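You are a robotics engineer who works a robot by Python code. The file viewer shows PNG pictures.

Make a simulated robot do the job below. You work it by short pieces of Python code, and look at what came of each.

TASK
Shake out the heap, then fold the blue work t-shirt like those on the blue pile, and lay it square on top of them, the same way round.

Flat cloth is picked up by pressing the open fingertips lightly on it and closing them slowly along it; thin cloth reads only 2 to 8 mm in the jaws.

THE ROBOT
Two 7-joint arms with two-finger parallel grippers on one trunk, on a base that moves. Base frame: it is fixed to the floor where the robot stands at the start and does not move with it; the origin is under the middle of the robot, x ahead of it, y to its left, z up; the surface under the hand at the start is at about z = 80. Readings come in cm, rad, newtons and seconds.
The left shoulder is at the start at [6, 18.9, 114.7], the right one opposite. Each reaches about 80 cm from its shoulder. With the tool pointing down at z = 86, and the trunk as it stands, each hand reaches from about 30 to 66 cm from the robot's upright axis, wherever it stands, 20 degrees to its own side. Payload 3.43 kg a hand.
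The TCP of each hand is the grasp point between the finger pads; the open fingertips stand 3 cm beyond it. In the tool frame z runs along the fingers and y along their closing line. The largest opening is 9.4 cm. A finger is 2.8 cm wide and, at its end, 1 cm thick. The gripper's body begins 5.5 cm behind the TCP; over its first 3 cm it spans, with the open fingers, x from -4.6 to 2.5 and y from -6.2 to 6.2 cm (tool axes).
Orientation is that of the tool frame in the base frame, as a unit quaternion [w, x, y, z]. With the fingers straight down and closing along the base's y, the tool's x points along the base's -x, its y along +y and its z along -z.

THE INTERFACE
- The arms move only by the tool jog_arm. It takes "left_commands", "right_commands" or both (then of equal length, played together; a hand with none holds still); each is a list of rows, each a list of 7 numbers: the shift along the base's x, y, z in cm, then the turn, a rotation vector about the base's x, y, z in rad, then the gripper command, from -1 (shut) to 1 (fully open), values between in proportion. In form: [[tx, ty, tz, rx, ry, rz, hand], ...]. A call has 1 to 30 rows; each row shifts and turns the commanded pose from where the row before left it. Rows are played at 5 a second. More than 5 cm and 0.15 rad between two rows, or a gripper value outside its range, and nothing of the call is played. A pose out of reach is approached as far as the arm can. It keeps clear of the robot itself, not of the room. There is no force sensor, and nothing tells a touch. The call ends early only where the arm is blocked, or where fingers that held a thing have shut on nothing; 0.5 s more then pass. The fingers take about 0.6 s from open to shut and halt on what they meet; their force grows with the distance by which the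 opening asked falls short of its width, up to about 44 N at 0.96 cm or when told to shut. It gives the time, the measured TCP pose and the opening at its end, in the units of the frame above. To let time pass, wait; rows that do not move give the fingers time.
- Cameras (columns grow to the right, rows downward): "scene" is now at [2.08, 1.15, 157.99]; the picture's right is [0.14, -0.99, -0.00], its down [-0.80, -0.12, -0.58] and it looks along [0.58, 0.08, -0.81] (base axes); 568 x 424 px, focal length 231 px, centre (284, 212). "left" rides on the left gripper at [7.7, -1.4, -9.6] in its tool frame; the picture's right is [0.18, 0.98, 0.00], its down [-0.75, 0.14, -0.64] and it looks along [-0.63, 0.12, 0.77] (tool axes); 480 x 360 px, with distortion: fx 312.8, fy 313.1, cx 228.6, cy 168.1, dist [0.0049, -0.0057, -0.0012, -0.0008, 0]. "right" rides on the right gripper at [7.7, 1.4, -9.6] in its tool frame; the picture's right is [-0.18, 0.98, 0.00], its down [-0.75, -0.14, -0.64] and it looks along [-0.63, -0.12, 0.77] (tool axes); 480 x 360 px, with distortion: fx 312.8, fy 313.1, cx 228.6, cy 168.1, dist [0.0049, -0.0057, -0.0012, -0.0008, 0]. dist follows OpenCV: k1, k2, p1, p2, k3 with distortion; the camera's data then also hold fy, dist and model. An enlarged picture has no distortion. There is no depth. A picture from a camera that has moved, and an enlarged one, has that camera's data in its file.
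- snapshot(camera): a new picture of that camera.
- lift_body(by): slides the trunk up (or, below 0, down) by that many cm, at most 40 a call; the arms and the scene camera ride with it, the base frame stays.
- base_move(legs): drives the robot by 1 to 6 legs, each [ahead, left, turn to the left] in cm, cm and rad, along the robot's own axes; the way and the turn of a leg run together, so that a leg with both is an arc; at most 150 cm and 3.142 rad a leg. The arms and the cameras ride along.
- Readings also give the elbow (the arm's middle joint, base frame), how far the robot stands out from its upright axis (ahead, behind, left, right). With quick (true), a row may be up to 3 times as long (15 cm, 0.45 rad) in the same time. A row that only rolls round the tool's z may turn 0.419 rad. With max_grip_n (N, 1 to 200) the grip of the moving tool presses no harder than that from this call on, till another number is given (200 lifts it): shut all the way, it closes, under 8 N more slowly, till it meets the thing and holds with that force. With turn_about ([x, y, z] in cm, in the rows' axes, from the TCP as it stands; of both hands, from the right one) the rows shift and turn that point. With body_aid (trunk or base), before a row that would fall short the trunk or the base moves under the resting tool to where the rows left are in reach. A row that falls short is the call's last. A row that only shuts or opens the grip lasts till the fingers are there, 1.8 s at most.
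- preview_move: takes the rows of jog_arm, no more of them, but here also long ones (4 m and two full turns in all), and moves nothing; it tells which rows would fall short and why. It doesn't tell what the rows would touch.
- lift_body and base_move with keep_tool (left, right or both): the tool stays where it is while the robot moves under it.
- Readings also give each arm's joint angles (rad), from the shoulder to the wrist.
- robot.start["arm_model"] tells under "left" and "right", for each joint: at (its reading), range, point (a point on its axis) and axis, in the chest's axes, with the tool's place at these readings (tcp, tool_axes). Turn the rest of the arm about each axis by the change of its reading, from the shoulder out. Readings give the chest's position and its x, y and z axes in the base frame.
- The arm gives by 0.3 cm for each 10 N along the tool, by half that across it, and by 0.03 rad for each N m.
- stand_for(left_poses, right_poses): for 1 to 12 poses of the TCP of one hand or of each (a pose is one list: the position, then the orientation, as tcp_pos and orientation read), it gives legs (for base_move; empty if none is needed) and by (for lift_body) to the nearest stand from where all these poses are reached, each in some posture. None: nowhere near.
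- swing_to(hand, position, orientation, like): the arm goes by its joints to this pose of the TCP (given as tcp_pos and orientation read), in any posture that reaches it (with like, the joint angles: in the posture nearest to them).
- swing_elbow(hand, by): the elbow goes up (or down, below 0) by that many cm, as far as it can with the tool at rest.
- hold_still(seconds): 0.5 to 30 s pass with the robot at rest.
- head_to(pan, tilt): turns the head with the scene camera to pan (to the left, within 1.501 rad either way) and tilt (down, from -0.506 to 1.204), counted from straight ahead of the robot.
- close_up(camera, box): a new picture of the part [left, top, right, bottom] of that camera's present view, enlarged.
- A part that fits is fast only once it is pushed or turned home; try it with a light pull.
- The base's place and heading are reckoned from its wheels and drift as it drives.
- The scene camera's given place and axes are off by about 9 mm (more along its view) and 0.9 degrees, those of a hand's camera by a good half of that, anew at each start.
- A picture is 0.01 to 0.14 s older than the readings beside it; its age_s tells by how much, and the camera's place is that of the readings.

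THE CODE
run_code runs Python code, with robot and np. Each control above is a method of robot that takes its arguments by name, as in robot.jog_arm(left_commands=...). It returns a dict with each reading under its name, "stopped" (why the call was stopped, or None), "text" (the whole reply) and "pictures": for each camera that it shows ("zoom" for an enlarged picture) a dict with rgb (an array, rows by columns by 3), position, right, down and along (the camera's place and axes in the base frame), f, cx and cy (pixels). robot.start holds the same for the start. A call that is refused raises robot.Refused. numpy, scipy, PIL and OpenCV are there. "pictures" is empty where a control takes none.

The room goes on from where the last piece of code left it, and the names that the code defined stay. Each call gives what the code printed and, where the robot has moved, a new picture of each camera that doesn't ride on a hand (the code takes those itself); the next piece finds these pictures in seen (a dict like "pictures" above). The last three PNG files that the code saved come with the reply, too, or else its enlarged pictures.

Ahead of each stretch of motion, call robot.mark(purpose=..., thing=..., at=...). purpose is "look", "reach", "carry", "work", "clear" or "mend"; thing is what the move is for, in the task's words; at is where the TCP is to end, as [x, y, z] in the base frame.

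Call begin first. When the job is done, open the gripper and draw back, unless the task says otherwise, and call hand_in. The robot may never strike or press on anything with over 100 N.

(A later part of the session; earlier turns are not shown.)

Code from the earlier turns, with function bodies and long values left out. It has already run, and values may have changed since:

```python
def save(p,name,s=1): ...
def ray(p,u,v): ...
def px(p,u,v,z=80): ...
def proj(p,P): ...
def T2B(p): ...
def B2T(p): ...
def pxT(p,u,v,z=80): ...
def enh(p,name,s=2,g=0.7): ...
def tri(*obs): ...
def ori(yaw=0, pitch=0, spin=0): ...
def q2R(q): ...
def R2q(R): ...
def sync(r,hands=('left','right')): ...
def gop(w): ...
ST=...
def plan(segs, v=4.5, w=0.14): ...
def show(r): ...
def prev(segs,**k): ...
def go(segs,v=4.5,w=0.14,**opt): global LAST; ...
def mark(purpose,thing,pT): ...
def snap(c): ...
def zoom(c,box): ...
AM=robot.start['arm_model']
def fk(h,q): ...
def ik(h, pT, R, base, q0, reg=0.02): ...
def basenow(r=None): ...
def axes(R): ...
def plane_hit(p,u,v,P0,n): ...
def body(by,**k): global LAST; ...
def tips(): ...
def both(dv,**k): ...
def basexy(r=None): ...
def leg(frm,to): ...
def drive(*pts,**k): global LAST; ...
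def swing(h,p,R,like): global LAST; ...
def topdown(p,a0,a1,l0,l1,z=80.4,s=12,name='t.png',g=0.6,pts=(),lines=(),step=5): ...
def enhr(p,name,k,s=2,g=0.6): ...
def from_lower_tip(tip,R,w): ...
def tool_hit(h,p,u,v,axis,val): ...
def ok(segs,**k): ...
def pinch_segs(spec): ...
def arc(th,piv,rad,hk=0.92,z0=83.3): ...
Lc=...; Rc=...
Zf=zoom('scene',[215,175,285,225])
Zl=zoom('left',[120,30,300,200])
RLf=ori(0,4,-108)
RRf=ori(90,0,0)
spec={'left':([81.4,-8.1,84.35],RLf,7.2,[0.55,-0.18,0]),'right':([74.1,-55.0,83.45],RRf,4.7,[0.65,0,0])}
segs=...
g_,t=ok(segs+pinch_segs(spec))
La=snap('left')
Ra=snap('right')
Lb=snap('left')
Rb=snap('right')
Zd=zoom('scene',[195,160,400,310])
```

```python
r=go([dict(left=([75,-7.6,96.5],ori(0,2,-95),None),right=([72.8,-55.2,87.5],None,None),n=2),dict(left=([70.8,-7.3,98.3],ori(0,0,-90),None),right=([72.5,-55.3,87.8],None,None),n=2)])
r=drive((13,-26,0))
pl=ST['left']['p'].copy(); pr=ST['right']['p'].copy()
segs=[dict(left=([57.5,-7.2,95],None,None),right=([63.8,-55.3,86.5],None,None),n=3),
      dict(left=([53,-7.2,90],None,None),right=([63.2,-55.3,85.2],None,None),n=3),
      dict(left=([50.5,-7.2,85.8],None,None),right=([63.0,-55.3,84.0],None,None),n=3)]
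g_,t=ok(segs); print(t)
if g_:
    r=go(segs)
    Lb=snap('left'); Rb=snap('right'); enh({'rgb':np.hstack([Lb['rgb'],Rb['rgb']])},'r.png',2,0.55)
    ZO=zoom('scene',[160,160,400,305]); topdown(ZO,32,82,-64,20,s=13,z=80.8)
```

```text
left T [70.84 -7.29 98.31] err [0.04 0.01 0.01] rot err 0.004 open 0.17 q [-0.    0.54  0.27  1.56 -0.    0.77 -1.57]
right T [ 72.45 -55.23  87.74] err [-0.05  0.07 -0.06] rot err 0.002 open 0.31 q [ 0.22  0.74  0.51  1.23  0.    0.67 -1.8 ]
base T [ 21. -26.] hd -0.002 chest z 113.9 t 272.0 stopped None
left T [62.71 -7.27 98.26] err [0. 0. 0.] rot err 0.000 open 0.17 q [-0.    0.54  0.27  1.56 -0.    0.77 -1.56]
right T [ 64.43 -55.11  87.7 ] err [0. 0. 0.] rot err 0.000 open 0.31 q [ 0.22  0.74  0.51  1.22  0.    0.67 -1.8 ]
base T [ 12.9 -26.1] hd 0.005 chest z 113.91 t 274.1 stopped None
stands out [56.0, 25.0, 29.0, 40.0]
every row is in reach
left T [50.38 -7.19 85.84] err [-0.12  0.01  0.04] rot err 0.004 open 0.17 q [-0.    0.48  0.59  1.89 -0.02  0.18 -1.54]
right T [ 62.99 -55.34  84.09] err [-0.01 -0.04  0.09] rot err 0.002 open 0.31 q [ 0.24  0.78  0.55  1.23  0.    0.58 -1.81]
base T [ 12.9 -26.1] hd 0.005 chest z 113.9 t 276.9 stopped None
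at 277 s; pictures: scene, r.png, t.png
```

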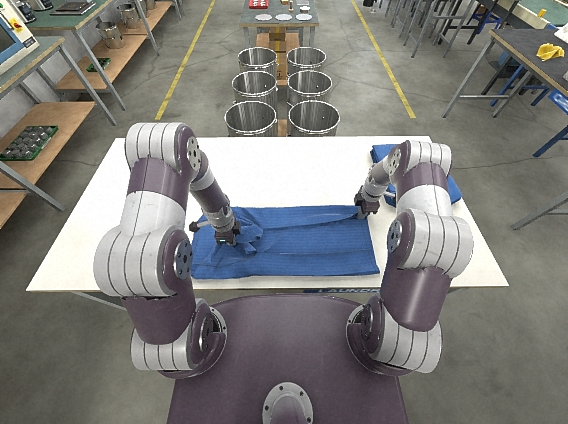

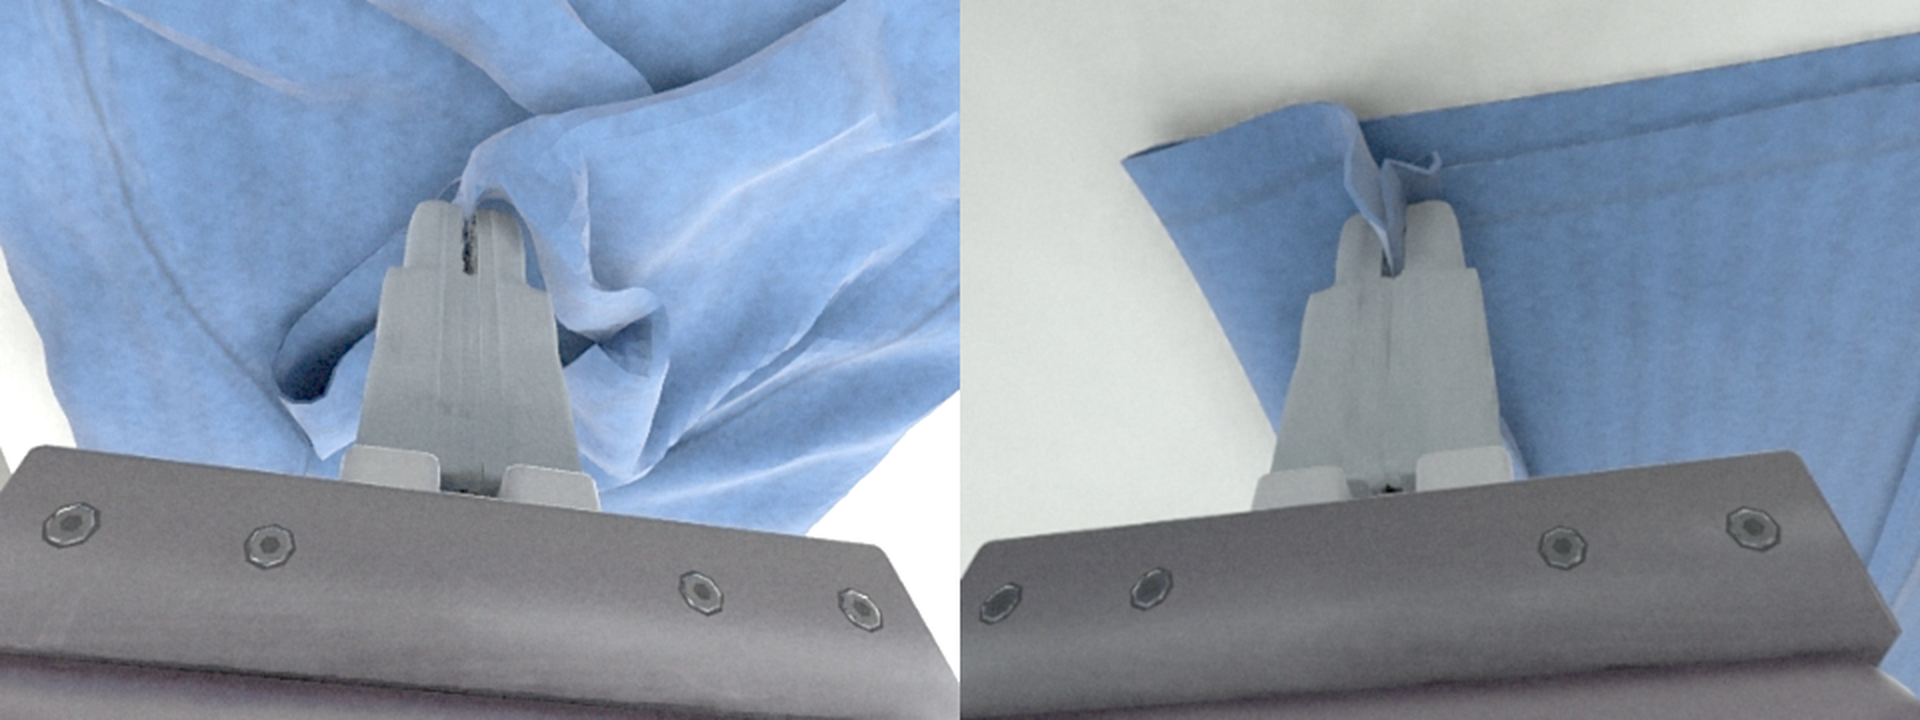

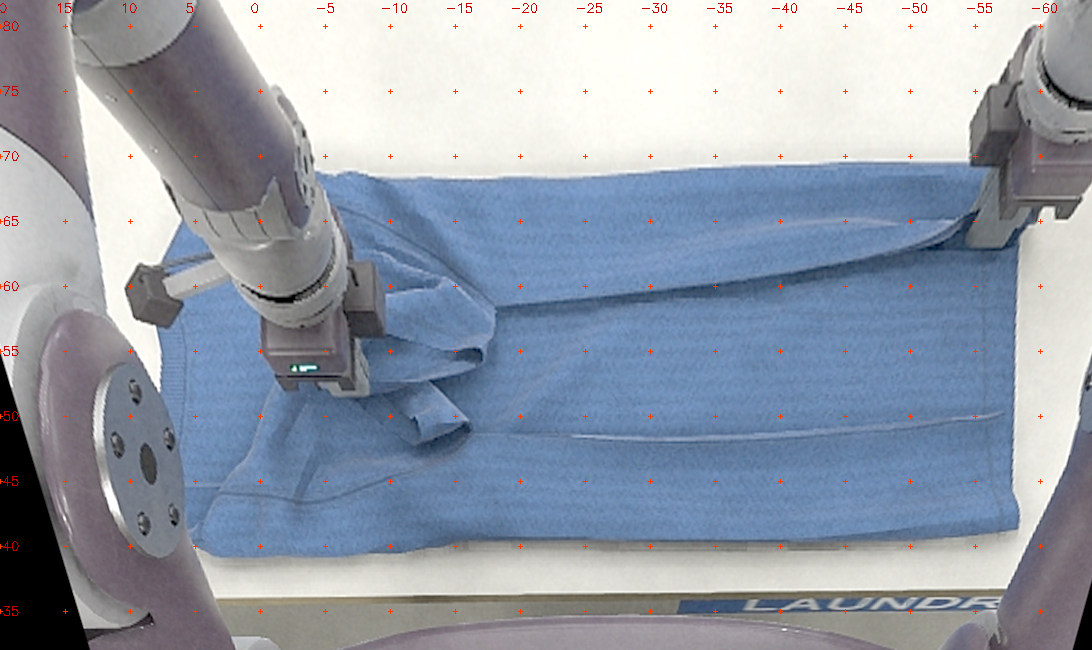

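```python
segs=[dict(left=([48.4,-7.4,85.0],None,None),right=([62.5,-55.2,83.9],None,None),n=3),
      dict(left=([48.2,-7.4,85.0],None,gop(3)),right=([62.4,-55.2,83.9],None,gop(3)),n=3),
      dict(left=([45.8,-7.4,85.3],None,None),right=([58,-55.2,83.9],None,None),v=1.2),
      dict(left=([46,-6,91],None,None),right=([58,-55.5,89],None,None),v=3)]
segs2=[dict(left=([50,17,98],ori(0,0,-70),gop(4)),right=([56,-62,96],ori(0,0,70),gop(4)))]
g_,t=ok(segs+segs2); print(t)
if g_:
    mark('clear','blue work t-shirt',[50,17,98])
    r=go(segs+segs2)
    ZO=zoom('scene',[160,160,400,305]); topdown(ZO,32,82,-64,20,s=13,z=80.8)
    Zd=zoom('scene',[175,190,290,285]); enh(Zd,'z.png',2,0.55)
    Lb=snap('left'); Rb=snap('right'); enh({'rgb':np.hstack([Lb['rgb'],Rb['rgb']])},'r.png',2,0.55)
```

```text
every row is in reach
left T [49.9  17.12 98.02] err [-0.1   0.12  0.02] rot err 0.003 open 3.84 q [ 0.67  0.42  0.33  1.73  0.    0.66 -1.89]
right T [ 55.96 -61.94  96.12] err [-0.04  0.06  0.12] rot err 0.002 open 4.03 q [ 0.44  0.38  0.55  1.52  0.    0.69 -1.66]
base T [ 12.9 -26.1] hd 0.005 chest z 113.9 t 295.7 stopped None
at 296 s; pictures: scene, t.png, z.png, r.png
```

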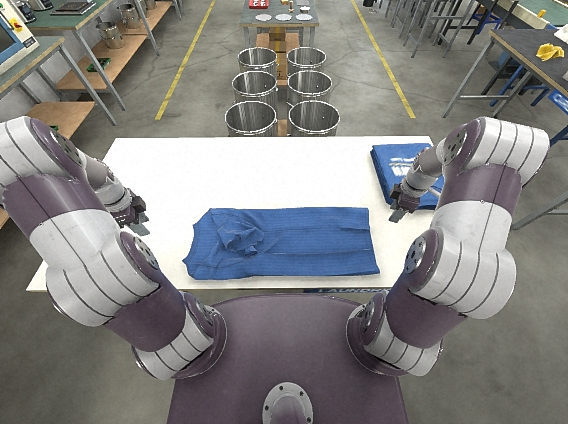

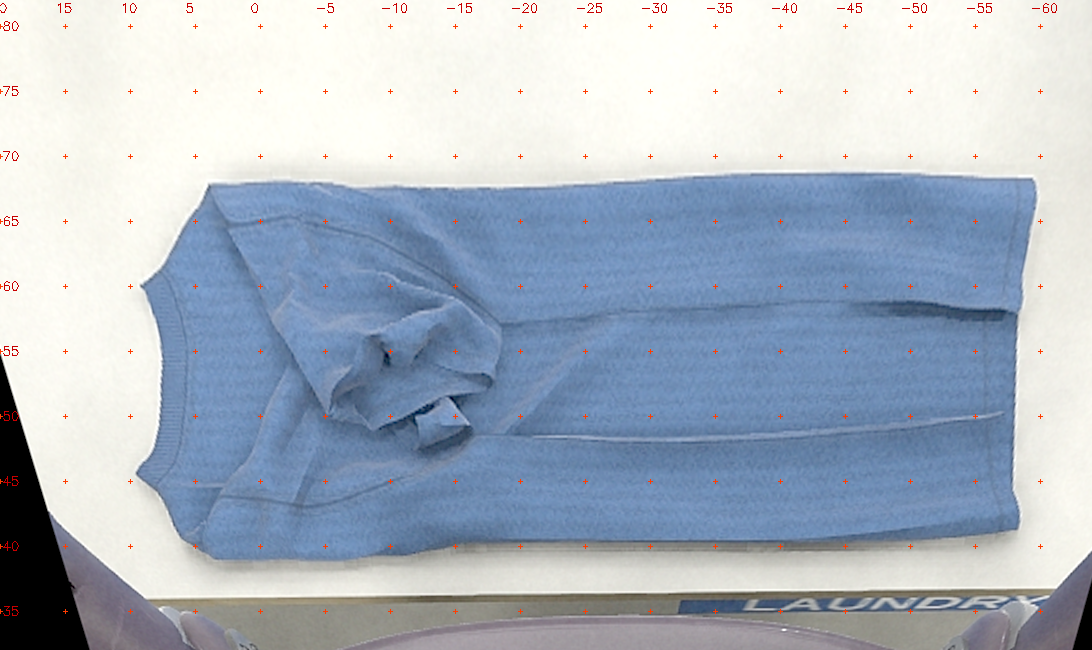

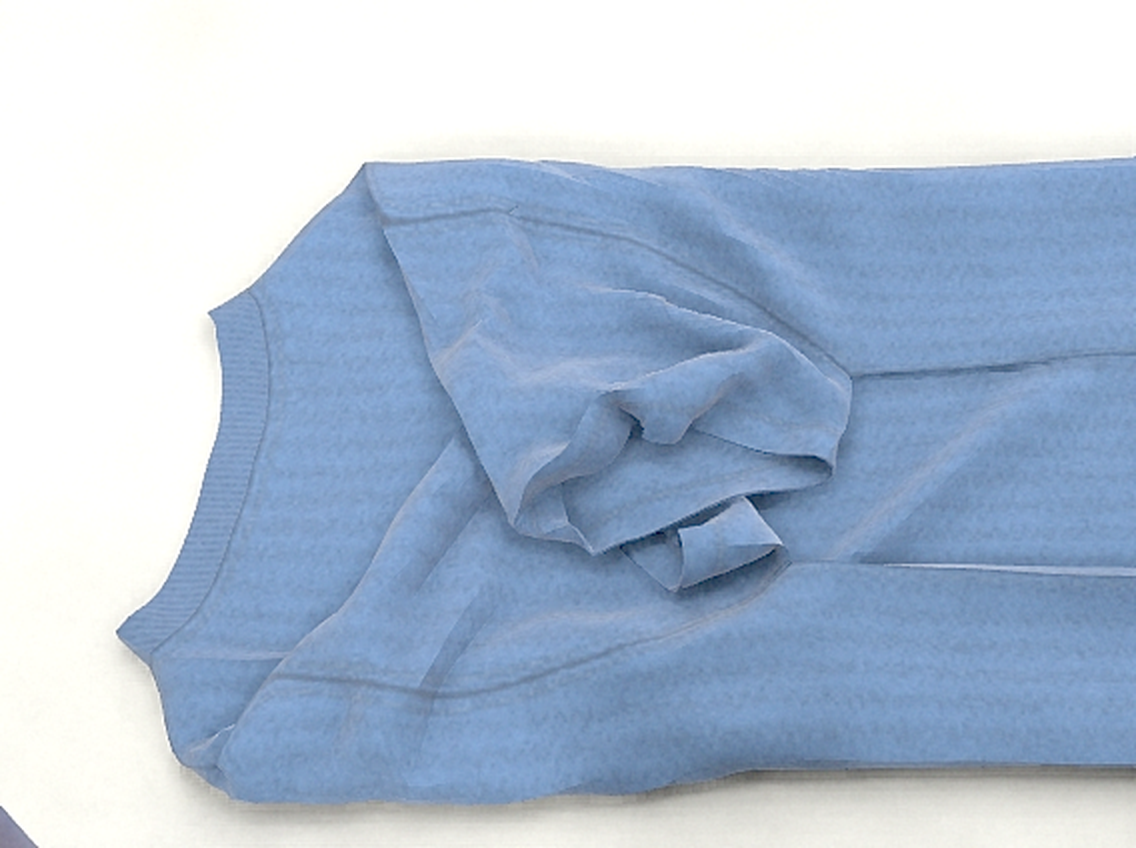

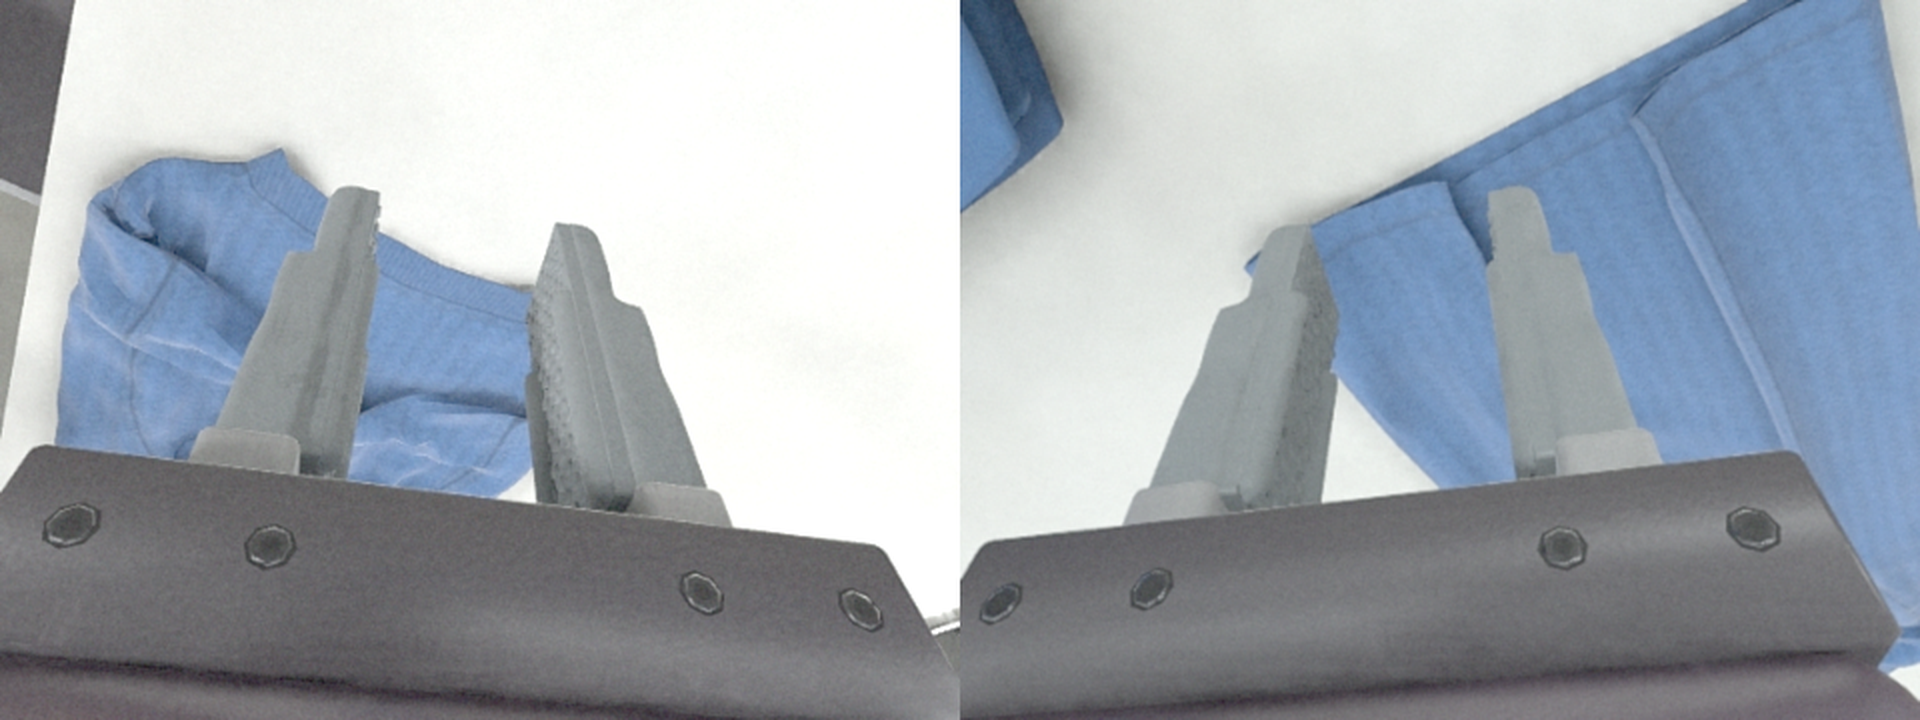

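```python
segs=[dict(left=([52.5,-10,90.5],ori(-75,0,0),gop(4.5)),v=4)]
g_,t=ok(segs); print(t)
mark('work','far sleeve of the blue work t-shirt (smooth)',[52.5,-10,90.5])
r=go(segs)
Lc=snap('left'); enh(Lc,'l.png',2,0.6)
Zl=zoom('left',[140,40,340,220]); enh(Zl,'l2.png',2,0.7)
```

```text
every row is in reach
left T [52.29 -9.92 90.47] err [-0.21  0.08 -0.03] rot err 0.007 open 4.44 q [-0.09  0.41  0.51  1.88 -0.02  0.34 -1.2 ]
right T [ 55.95 -61.98  96.1 ] err [-0.05  0.02  0.1 ] rot err 0.002 open 4.03 q [ 0.44  0.38  0.55  1.52  0.    0.69 -1.66]
base T [ 12.9 -26.1] hd 0.005 chest z 113.88 t 297.9 stopped None
at 298 s; pictures: scene, l.png, l2.png
```

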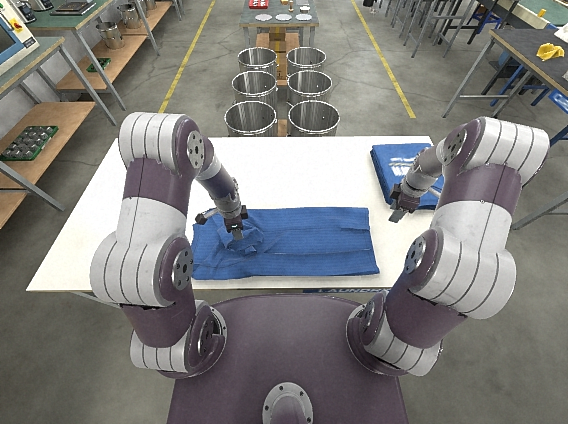

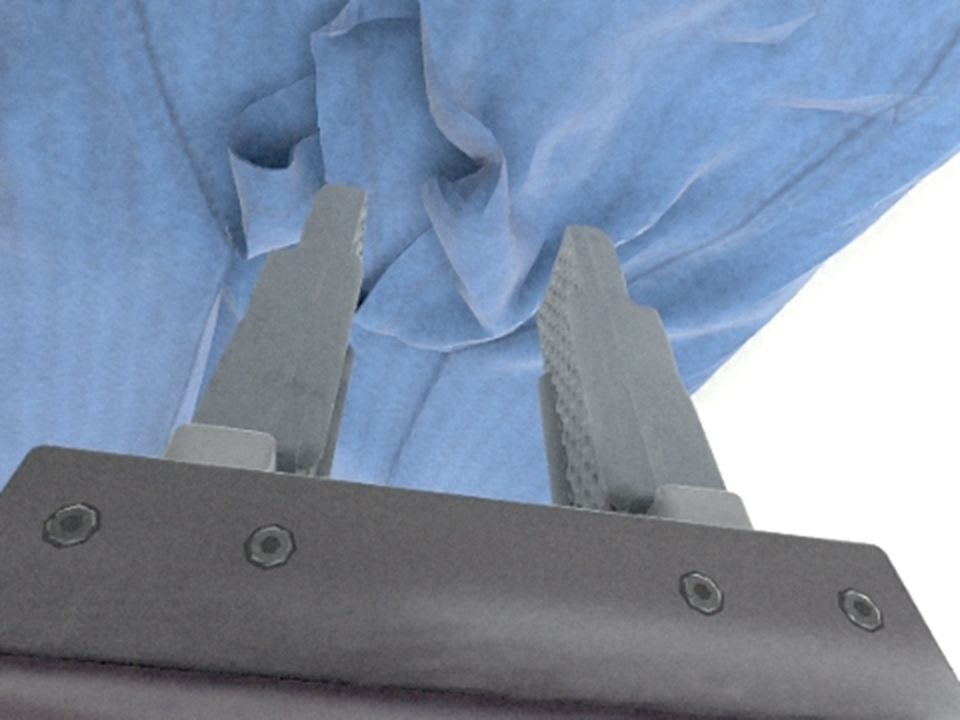

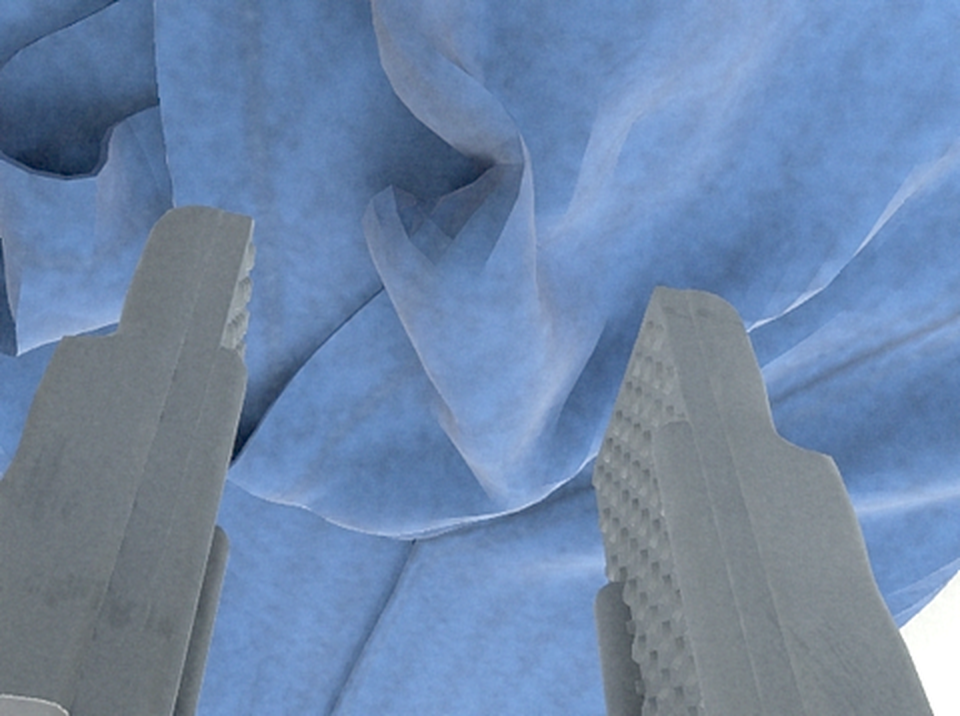

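```python
S=snap('scene'); Lc=snap('left'); Rc=snap('right')
enh(S,'s.png',2)
enh(Lc,'l.png',2)
topdown(S,30,115,-110,30,z=80.5,s=7,name='t.png')
print(ST)
```

```text
{'left': {'p': array([ 52.5, -10. ,  90.5]), 'R': Rotation.from_matrix(array([[ 0.04118896,  0.99915137,  0.        ],
                            [ 0.99915137, -0.04118896,  0.        ],
                            [ 0.        ,  0.        , -1.        ]])), 'g': -0.042553191489361764}, 'right': {'p': array([ 56., -62.,  96.]), 'R': Rotation.from_matrix(array([[-6.06829703e-01, -7.94831876e-01,  9.71807398e-20],
                            [-7.94831876e-01,  6.06829703e-01,  4.80712733e-20],
                            [-9.71807398e-20, -4.80712733e-20, -1.00000000e+00]])), 'g': -0.14893617021276595}}
at 298 s; pictures: s.png, l.png, t.png
```

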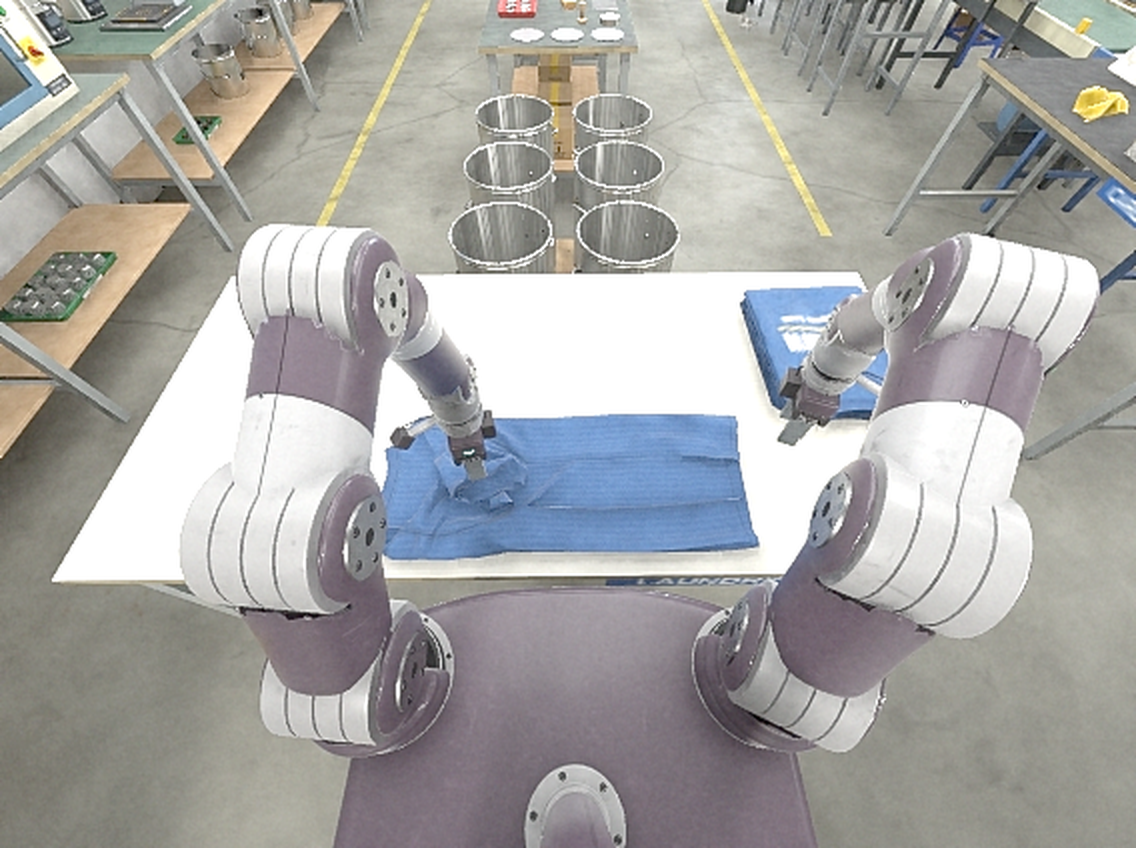

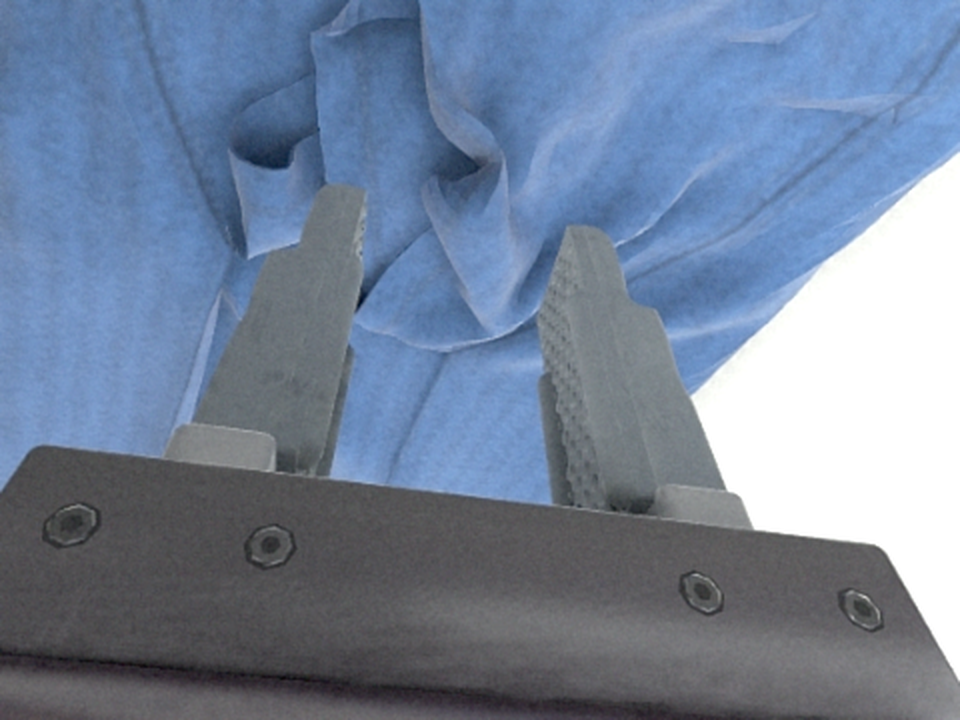

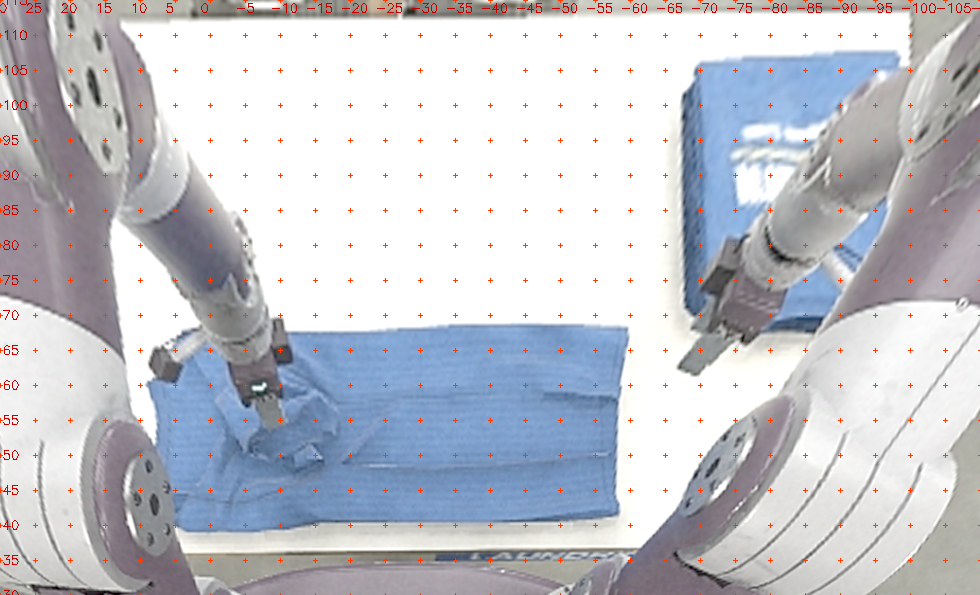

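```python
Z=zoom('scene',[185,195,305,285]); enh(Z,'z.png',2); print(Z['rgb'].shape)
Z2=zoom('left',[90,0,330,180]); enh(Z2,'z2.png',2)
enh(Rc,'r.png',2)
print(AM['left']['range'], AM['right']['range'])
print(LAST['text'])
```

```text
(424, 568, 3)
[[-2.25147, 2.25147], [-0.31416, 2.70526], [-0.45379, 1.65806], [0.03491, 2.56563], [-2.86234, 2.86234], [-2.00713, 0.95993], [-3.00197, 3.00197]] [[-2.25147, 2.25147], [-0.31416, 2.70526], [-0.45379, 1.65806], [0.03491, 2.56563], [-2.86234, 2.86234], [-2.00713, 0.95993], [-3.00197, 3.00197]]
time_s: 297.9
left_tcp_pos: [46.95, -25.07, 90.47]
left_orientation: [-0.002, 0.722, 0.692, 0.003]
left_opening: 4.44
left_joint angles: [-0.089, 0.408, 0.51, 1.883, -0.021, 0.34, -1.203]
left_elbow: [35.41, -20.39, 135.41]
right_tcp_pos: [34.91, -75.85, 96.1]
right_orientation: [0.0, -0.444, 0.896, 0.001]
right_opening: 4.03
right_joint angles: [0.436, 0.38, 0.548, 1.524, 0.002, 0.689, -1.66]
right_elbow: [19.99, -62.38, 135.38]
left joints allow a turn about the tool's z of: [1.745, -4.189]
trunk travel left (down, up): [-71.1, 27.9]
robot x, y, heading: [4.51, -28.75, -0.298]
stands out: [48.0, 25.0, 26.0, 46.0]
chest position: [4.76, -28.77, 113.88]
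chest axes: [[0.9548, -0.2973, -0.0016], [0.2973, 0.9548, 0.0005], [0.0014, -0.0009, 1.0]]
head pan, tilt: [0.002, 0.977]
at 298 s; pictures: z.png, z2.png, r.png
```

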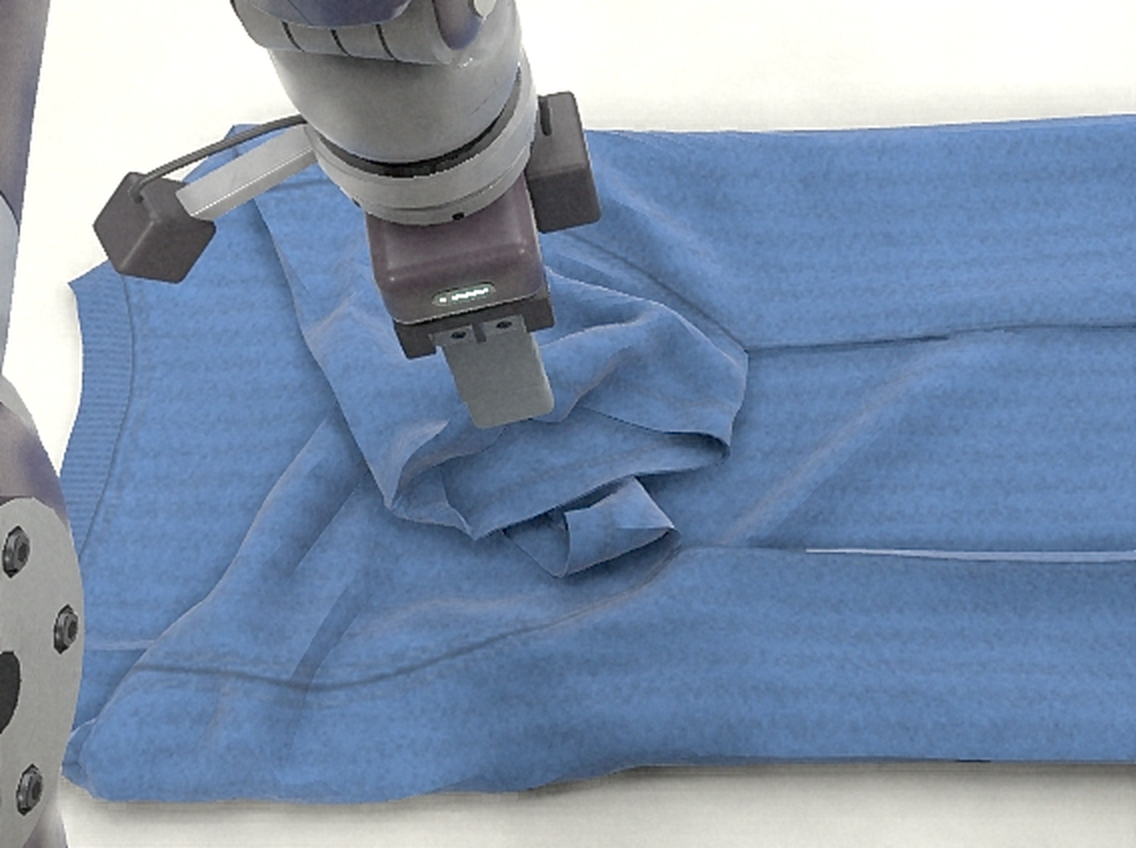

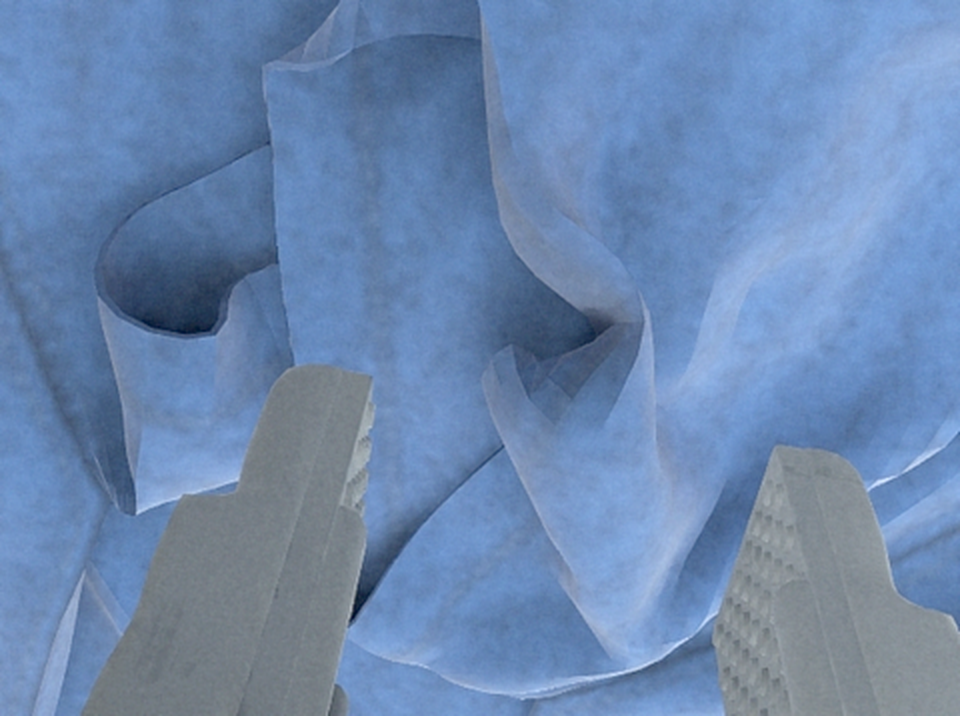

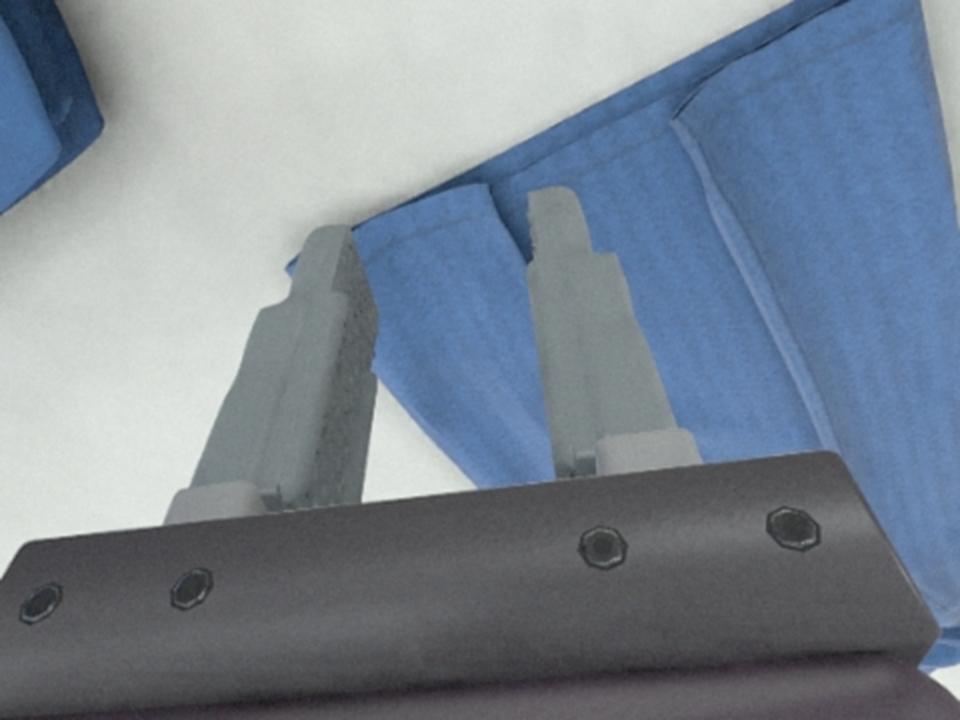

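```python
for nm,(u,v) in dict(peak=(505,352),crook=(640,325),edge1=(497,210),base=(620,660),corner=(355,625),cornerTop=(268,65),nearcuff=(100,290)).items():
    print(nm,[pxT(Z2,u/2,v/2,z).round(1).tolist() for z in (81,82,83,84)])
print('corner',tri((Z2,355/2,625/2),(Z,727/2,455/2)))
print('cornerTop',tri((Z2,268/2,65/2),(Z,472/2,538/2)))
print('nearcuff',tri((Z2,135/2,512/2),(Z,677/2,530/2)), tri((Z2,100/2,290/2),(Z,565/2,575/2)))
print('edge',tri((Z2,500/2,445/2),(Z,578/2,408/2)), tri((Z2,620/2,660/2),(Z,630/2,350/2)))
for z in (82,83,84): print(z, proj(Z,T2B(pxT(Z2,505/2,352/2,z)))*2)
```

```text
peak [[52.3, -11.6, 81.0], [52.1, -11.1, 82.0], [51.9, -10.7, 83.0], [51.7, -10.2, 84.0]]
crook [[54.0, -10.2, 81.0], [53.8, -9.8, 82.0], [53.5, -9.5, 83.0], [53.3, -9.1, 84.0]]
edge1 [[51.2, -9.5, 81.0], [51.1, -9.2, 82.0], [51.0, -8.8, 83.0], [50.8, -8.5, 84.0]]
base [[57.0, -16.6, 81.0], [56.6, -15.9, 82.0], [56.2, -15.2, 83.0], [55.7, -14.5, 84.0]]
corner [[51.9, -18.0, 81.0], [51.8, -17.2, 82.0], [51.6, -16.4, 83.0], [51.5, -15.7, 84.0]]
cornerTop [[47.4, -9.0, 81.0], [47.5, -8.7, 82.0], [47.6, -8.4, 83.0], [47.7, -8.1, 84.0]]
nearcuff [[46.0, -13.4, 81.0], [46.1, -12.8, 82.0], [46.3, -12.3, 83.0], [46.5, -11.8, 84.0]]
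corner (array([ 52. , -17.9,  81.2]), array([0.14, 0.14]))
cornerTop (array([47.8, -8.7, 82.8]), array([0.33, 0.33]))
nearcuff (array([ 48. , -16.2,  82.8]), array([0.43, 0.43])) (array([ 46.4, -12.4,  83. ]), array([0.15, 0.15]))
edge (array([ 52.8, -12.3,  83.2]), array([0.38, 0.38])) (array([ 55.5, -14.3,  84.1]), array([0.23, 0.23]))
82 [546.52131777 448.07109247]
83 [530.34174154 440.2321314 ]
84 [513.79345256 432.21453001]
at 298 s; pictures: none, as the robot has not moved
```

```python
R=ST['left']['R']
mark('work','sleeve of the blue work t-shirt',(49.8,-12.0,85.0))
r=go([dict(left=((52.9,-11.2,85.2),R,gop(4.4)),v=3),dict(left=(None,None,-1),n=4),dict(n=1)])
Lc=snap('left'); enh(Lc,'l.png',2)
if r['left_opening']>0.1:
    r=go([dict(left=((51.3,-11.5,85.4),R,-1),n=2),dict(left=((49.6,-11.9,84.9),R,-1),n=2)])
Lc2=snap('left'); enh(Lc2,'l2.png',2)
Z=zoom('scene',[185,195,305,285]); enh(Z,'z.png',2)
```

```text
left T [ 52.78 -11.14  85.17] err [-0.12  0.06 -0.03] rot err 0.002 open 0.29 q [-0.12  0.56  0.56  1.79 -0.    0.23 -1.18]
right T [ 55.96 -62.    96.09] err [-0.04  0.    0.09] rot err 0.002 open 4.03 q [ 0.44  0.38  0.55  1.52  0.    0.69 -1.66]
base T [ 12.9 -26.1] hd 0.005 chest z 113.88 t 310.1 stopped None
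left T [ 49.45 -11.86  84.93] err [-0.15  0.04  0.03] rot err 0.005 open 0.29 q [-0.16  0.5   0.61  1.88 -0.02  0.14 -1.14]
right T [ 55.95 -62.    96.09] err [-0.05 -0.    0.09] rot err 0.002 open 4.03 q [ 0.44  0.38  0.55  1.52  0.    0.69 -1.66]
base T [ 12.9 -26.1] hd 0.005 chest z 113.88 t 311.3 stopped None
at 311 s; pictures: scene, l.png, l2.png, z.png
```

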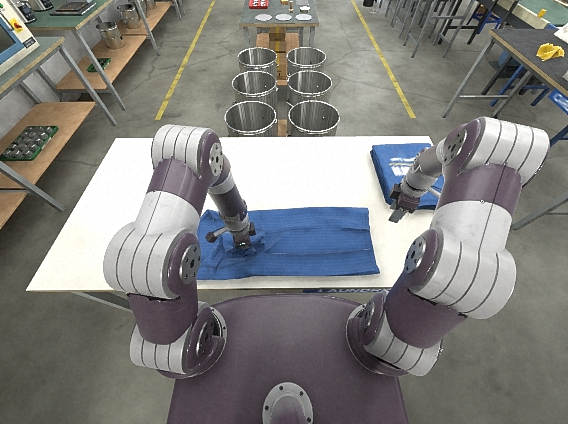

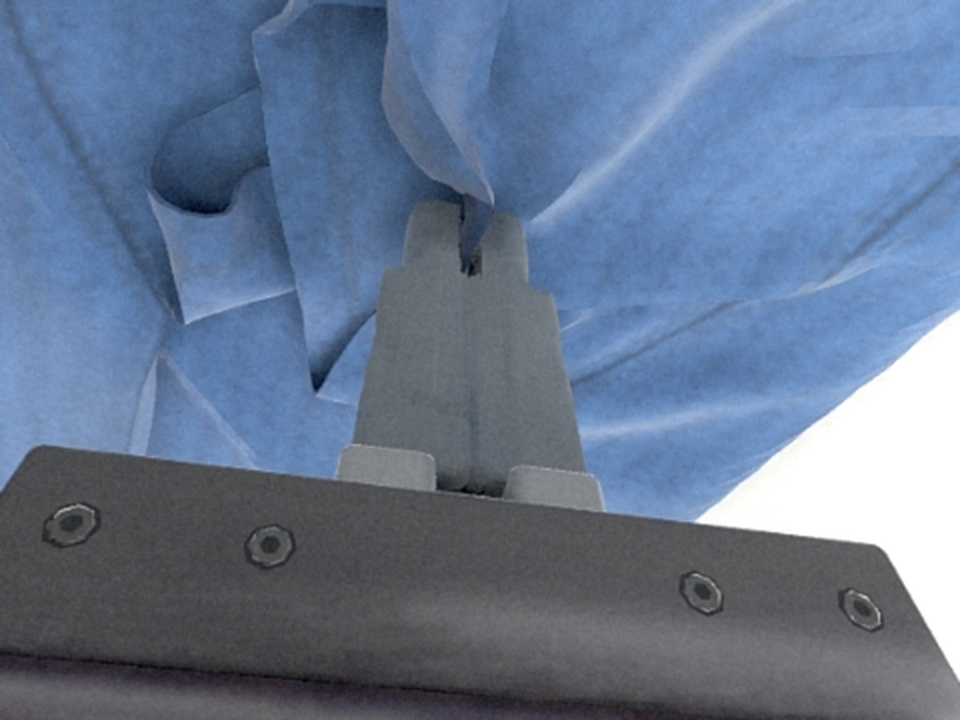

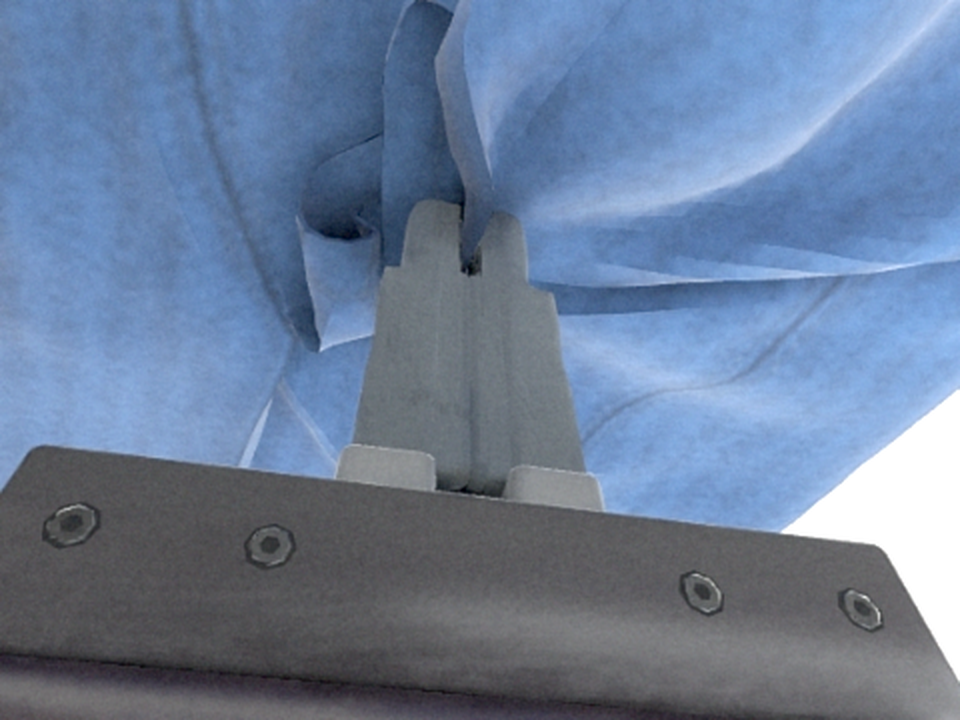

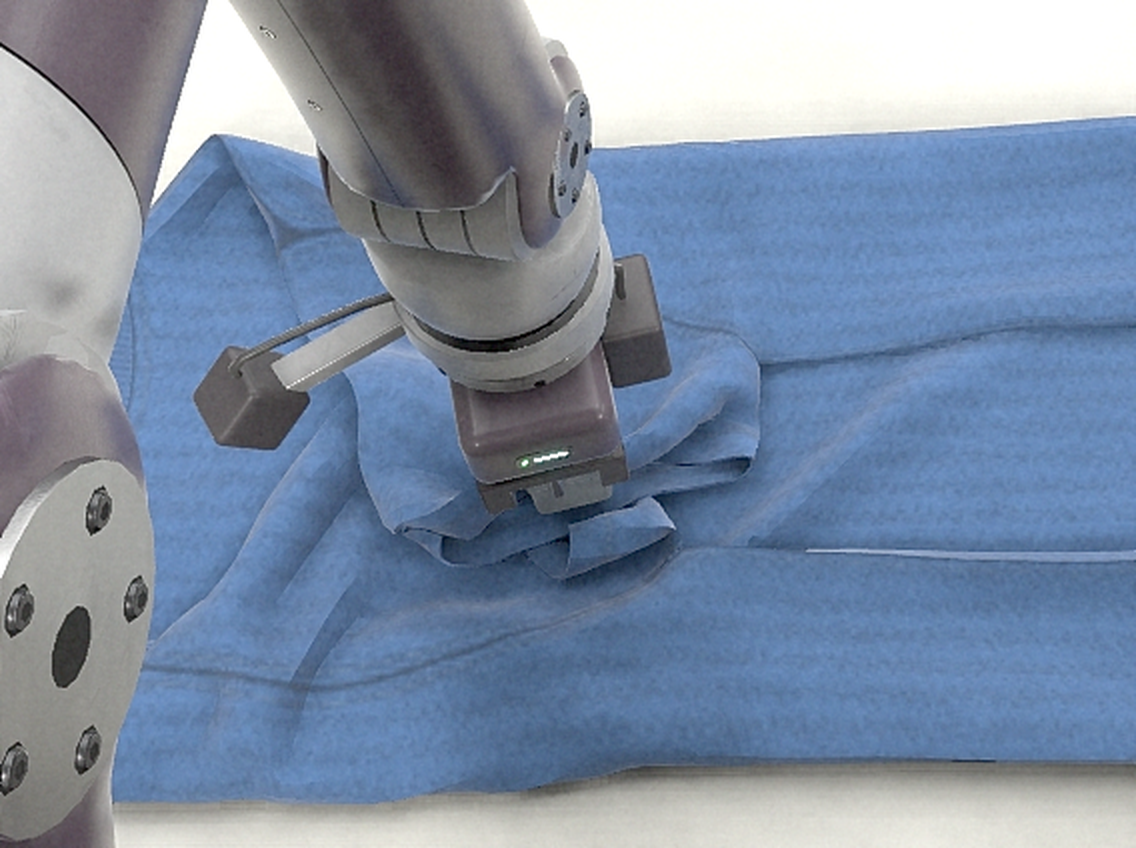

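```python
mark('clear','sleeve of the blue work t-shirt',(50,-16,95))
R=ST['left']['R']
r=go([dict(left=((50.5,-11.7,84.6),R,-1),n=1),dict(left=((50.5,-11.7,84.6),R,gop(2.2)),n=2),dict(left=((50.3,-11.9,89),R,gop(2.6)),n=2),dict(left=((48,-16,96),ori(-60,0,0),gop(4.0)),n=2)])
Lc=snap('left'); enh(Lc,'l.png',2)
Z=zoom('scene',[180,190,300,280]); enh(Z,'z.png',2)
Zs=zoom('scene',[180,160,400,324]); topdown(Zs,33,75,-66,16,z=80.5,s=13,name='t.png')
```

```text
left T [ 47.98 -15.9   95.95] err [-0.02  0.1  -0.05] rot err 0.005 open 3.98 q [-0.3   0.2   0.48  2.04 -0.    0.43 -0.75]
right T [ 56.07 -61.97  96.04] err [0.07 0.03 0.04] rot err 0.002 open 4.03 q [ 0.44  0.38  0.55  1.52  0.    0.69 -1.66]
base T [ 12.9 -26.1] hd 0.005 chest z 113.88 t 313.6 stopped None
at 314 s; pictures: scene, l.png, z.png, t.png
```

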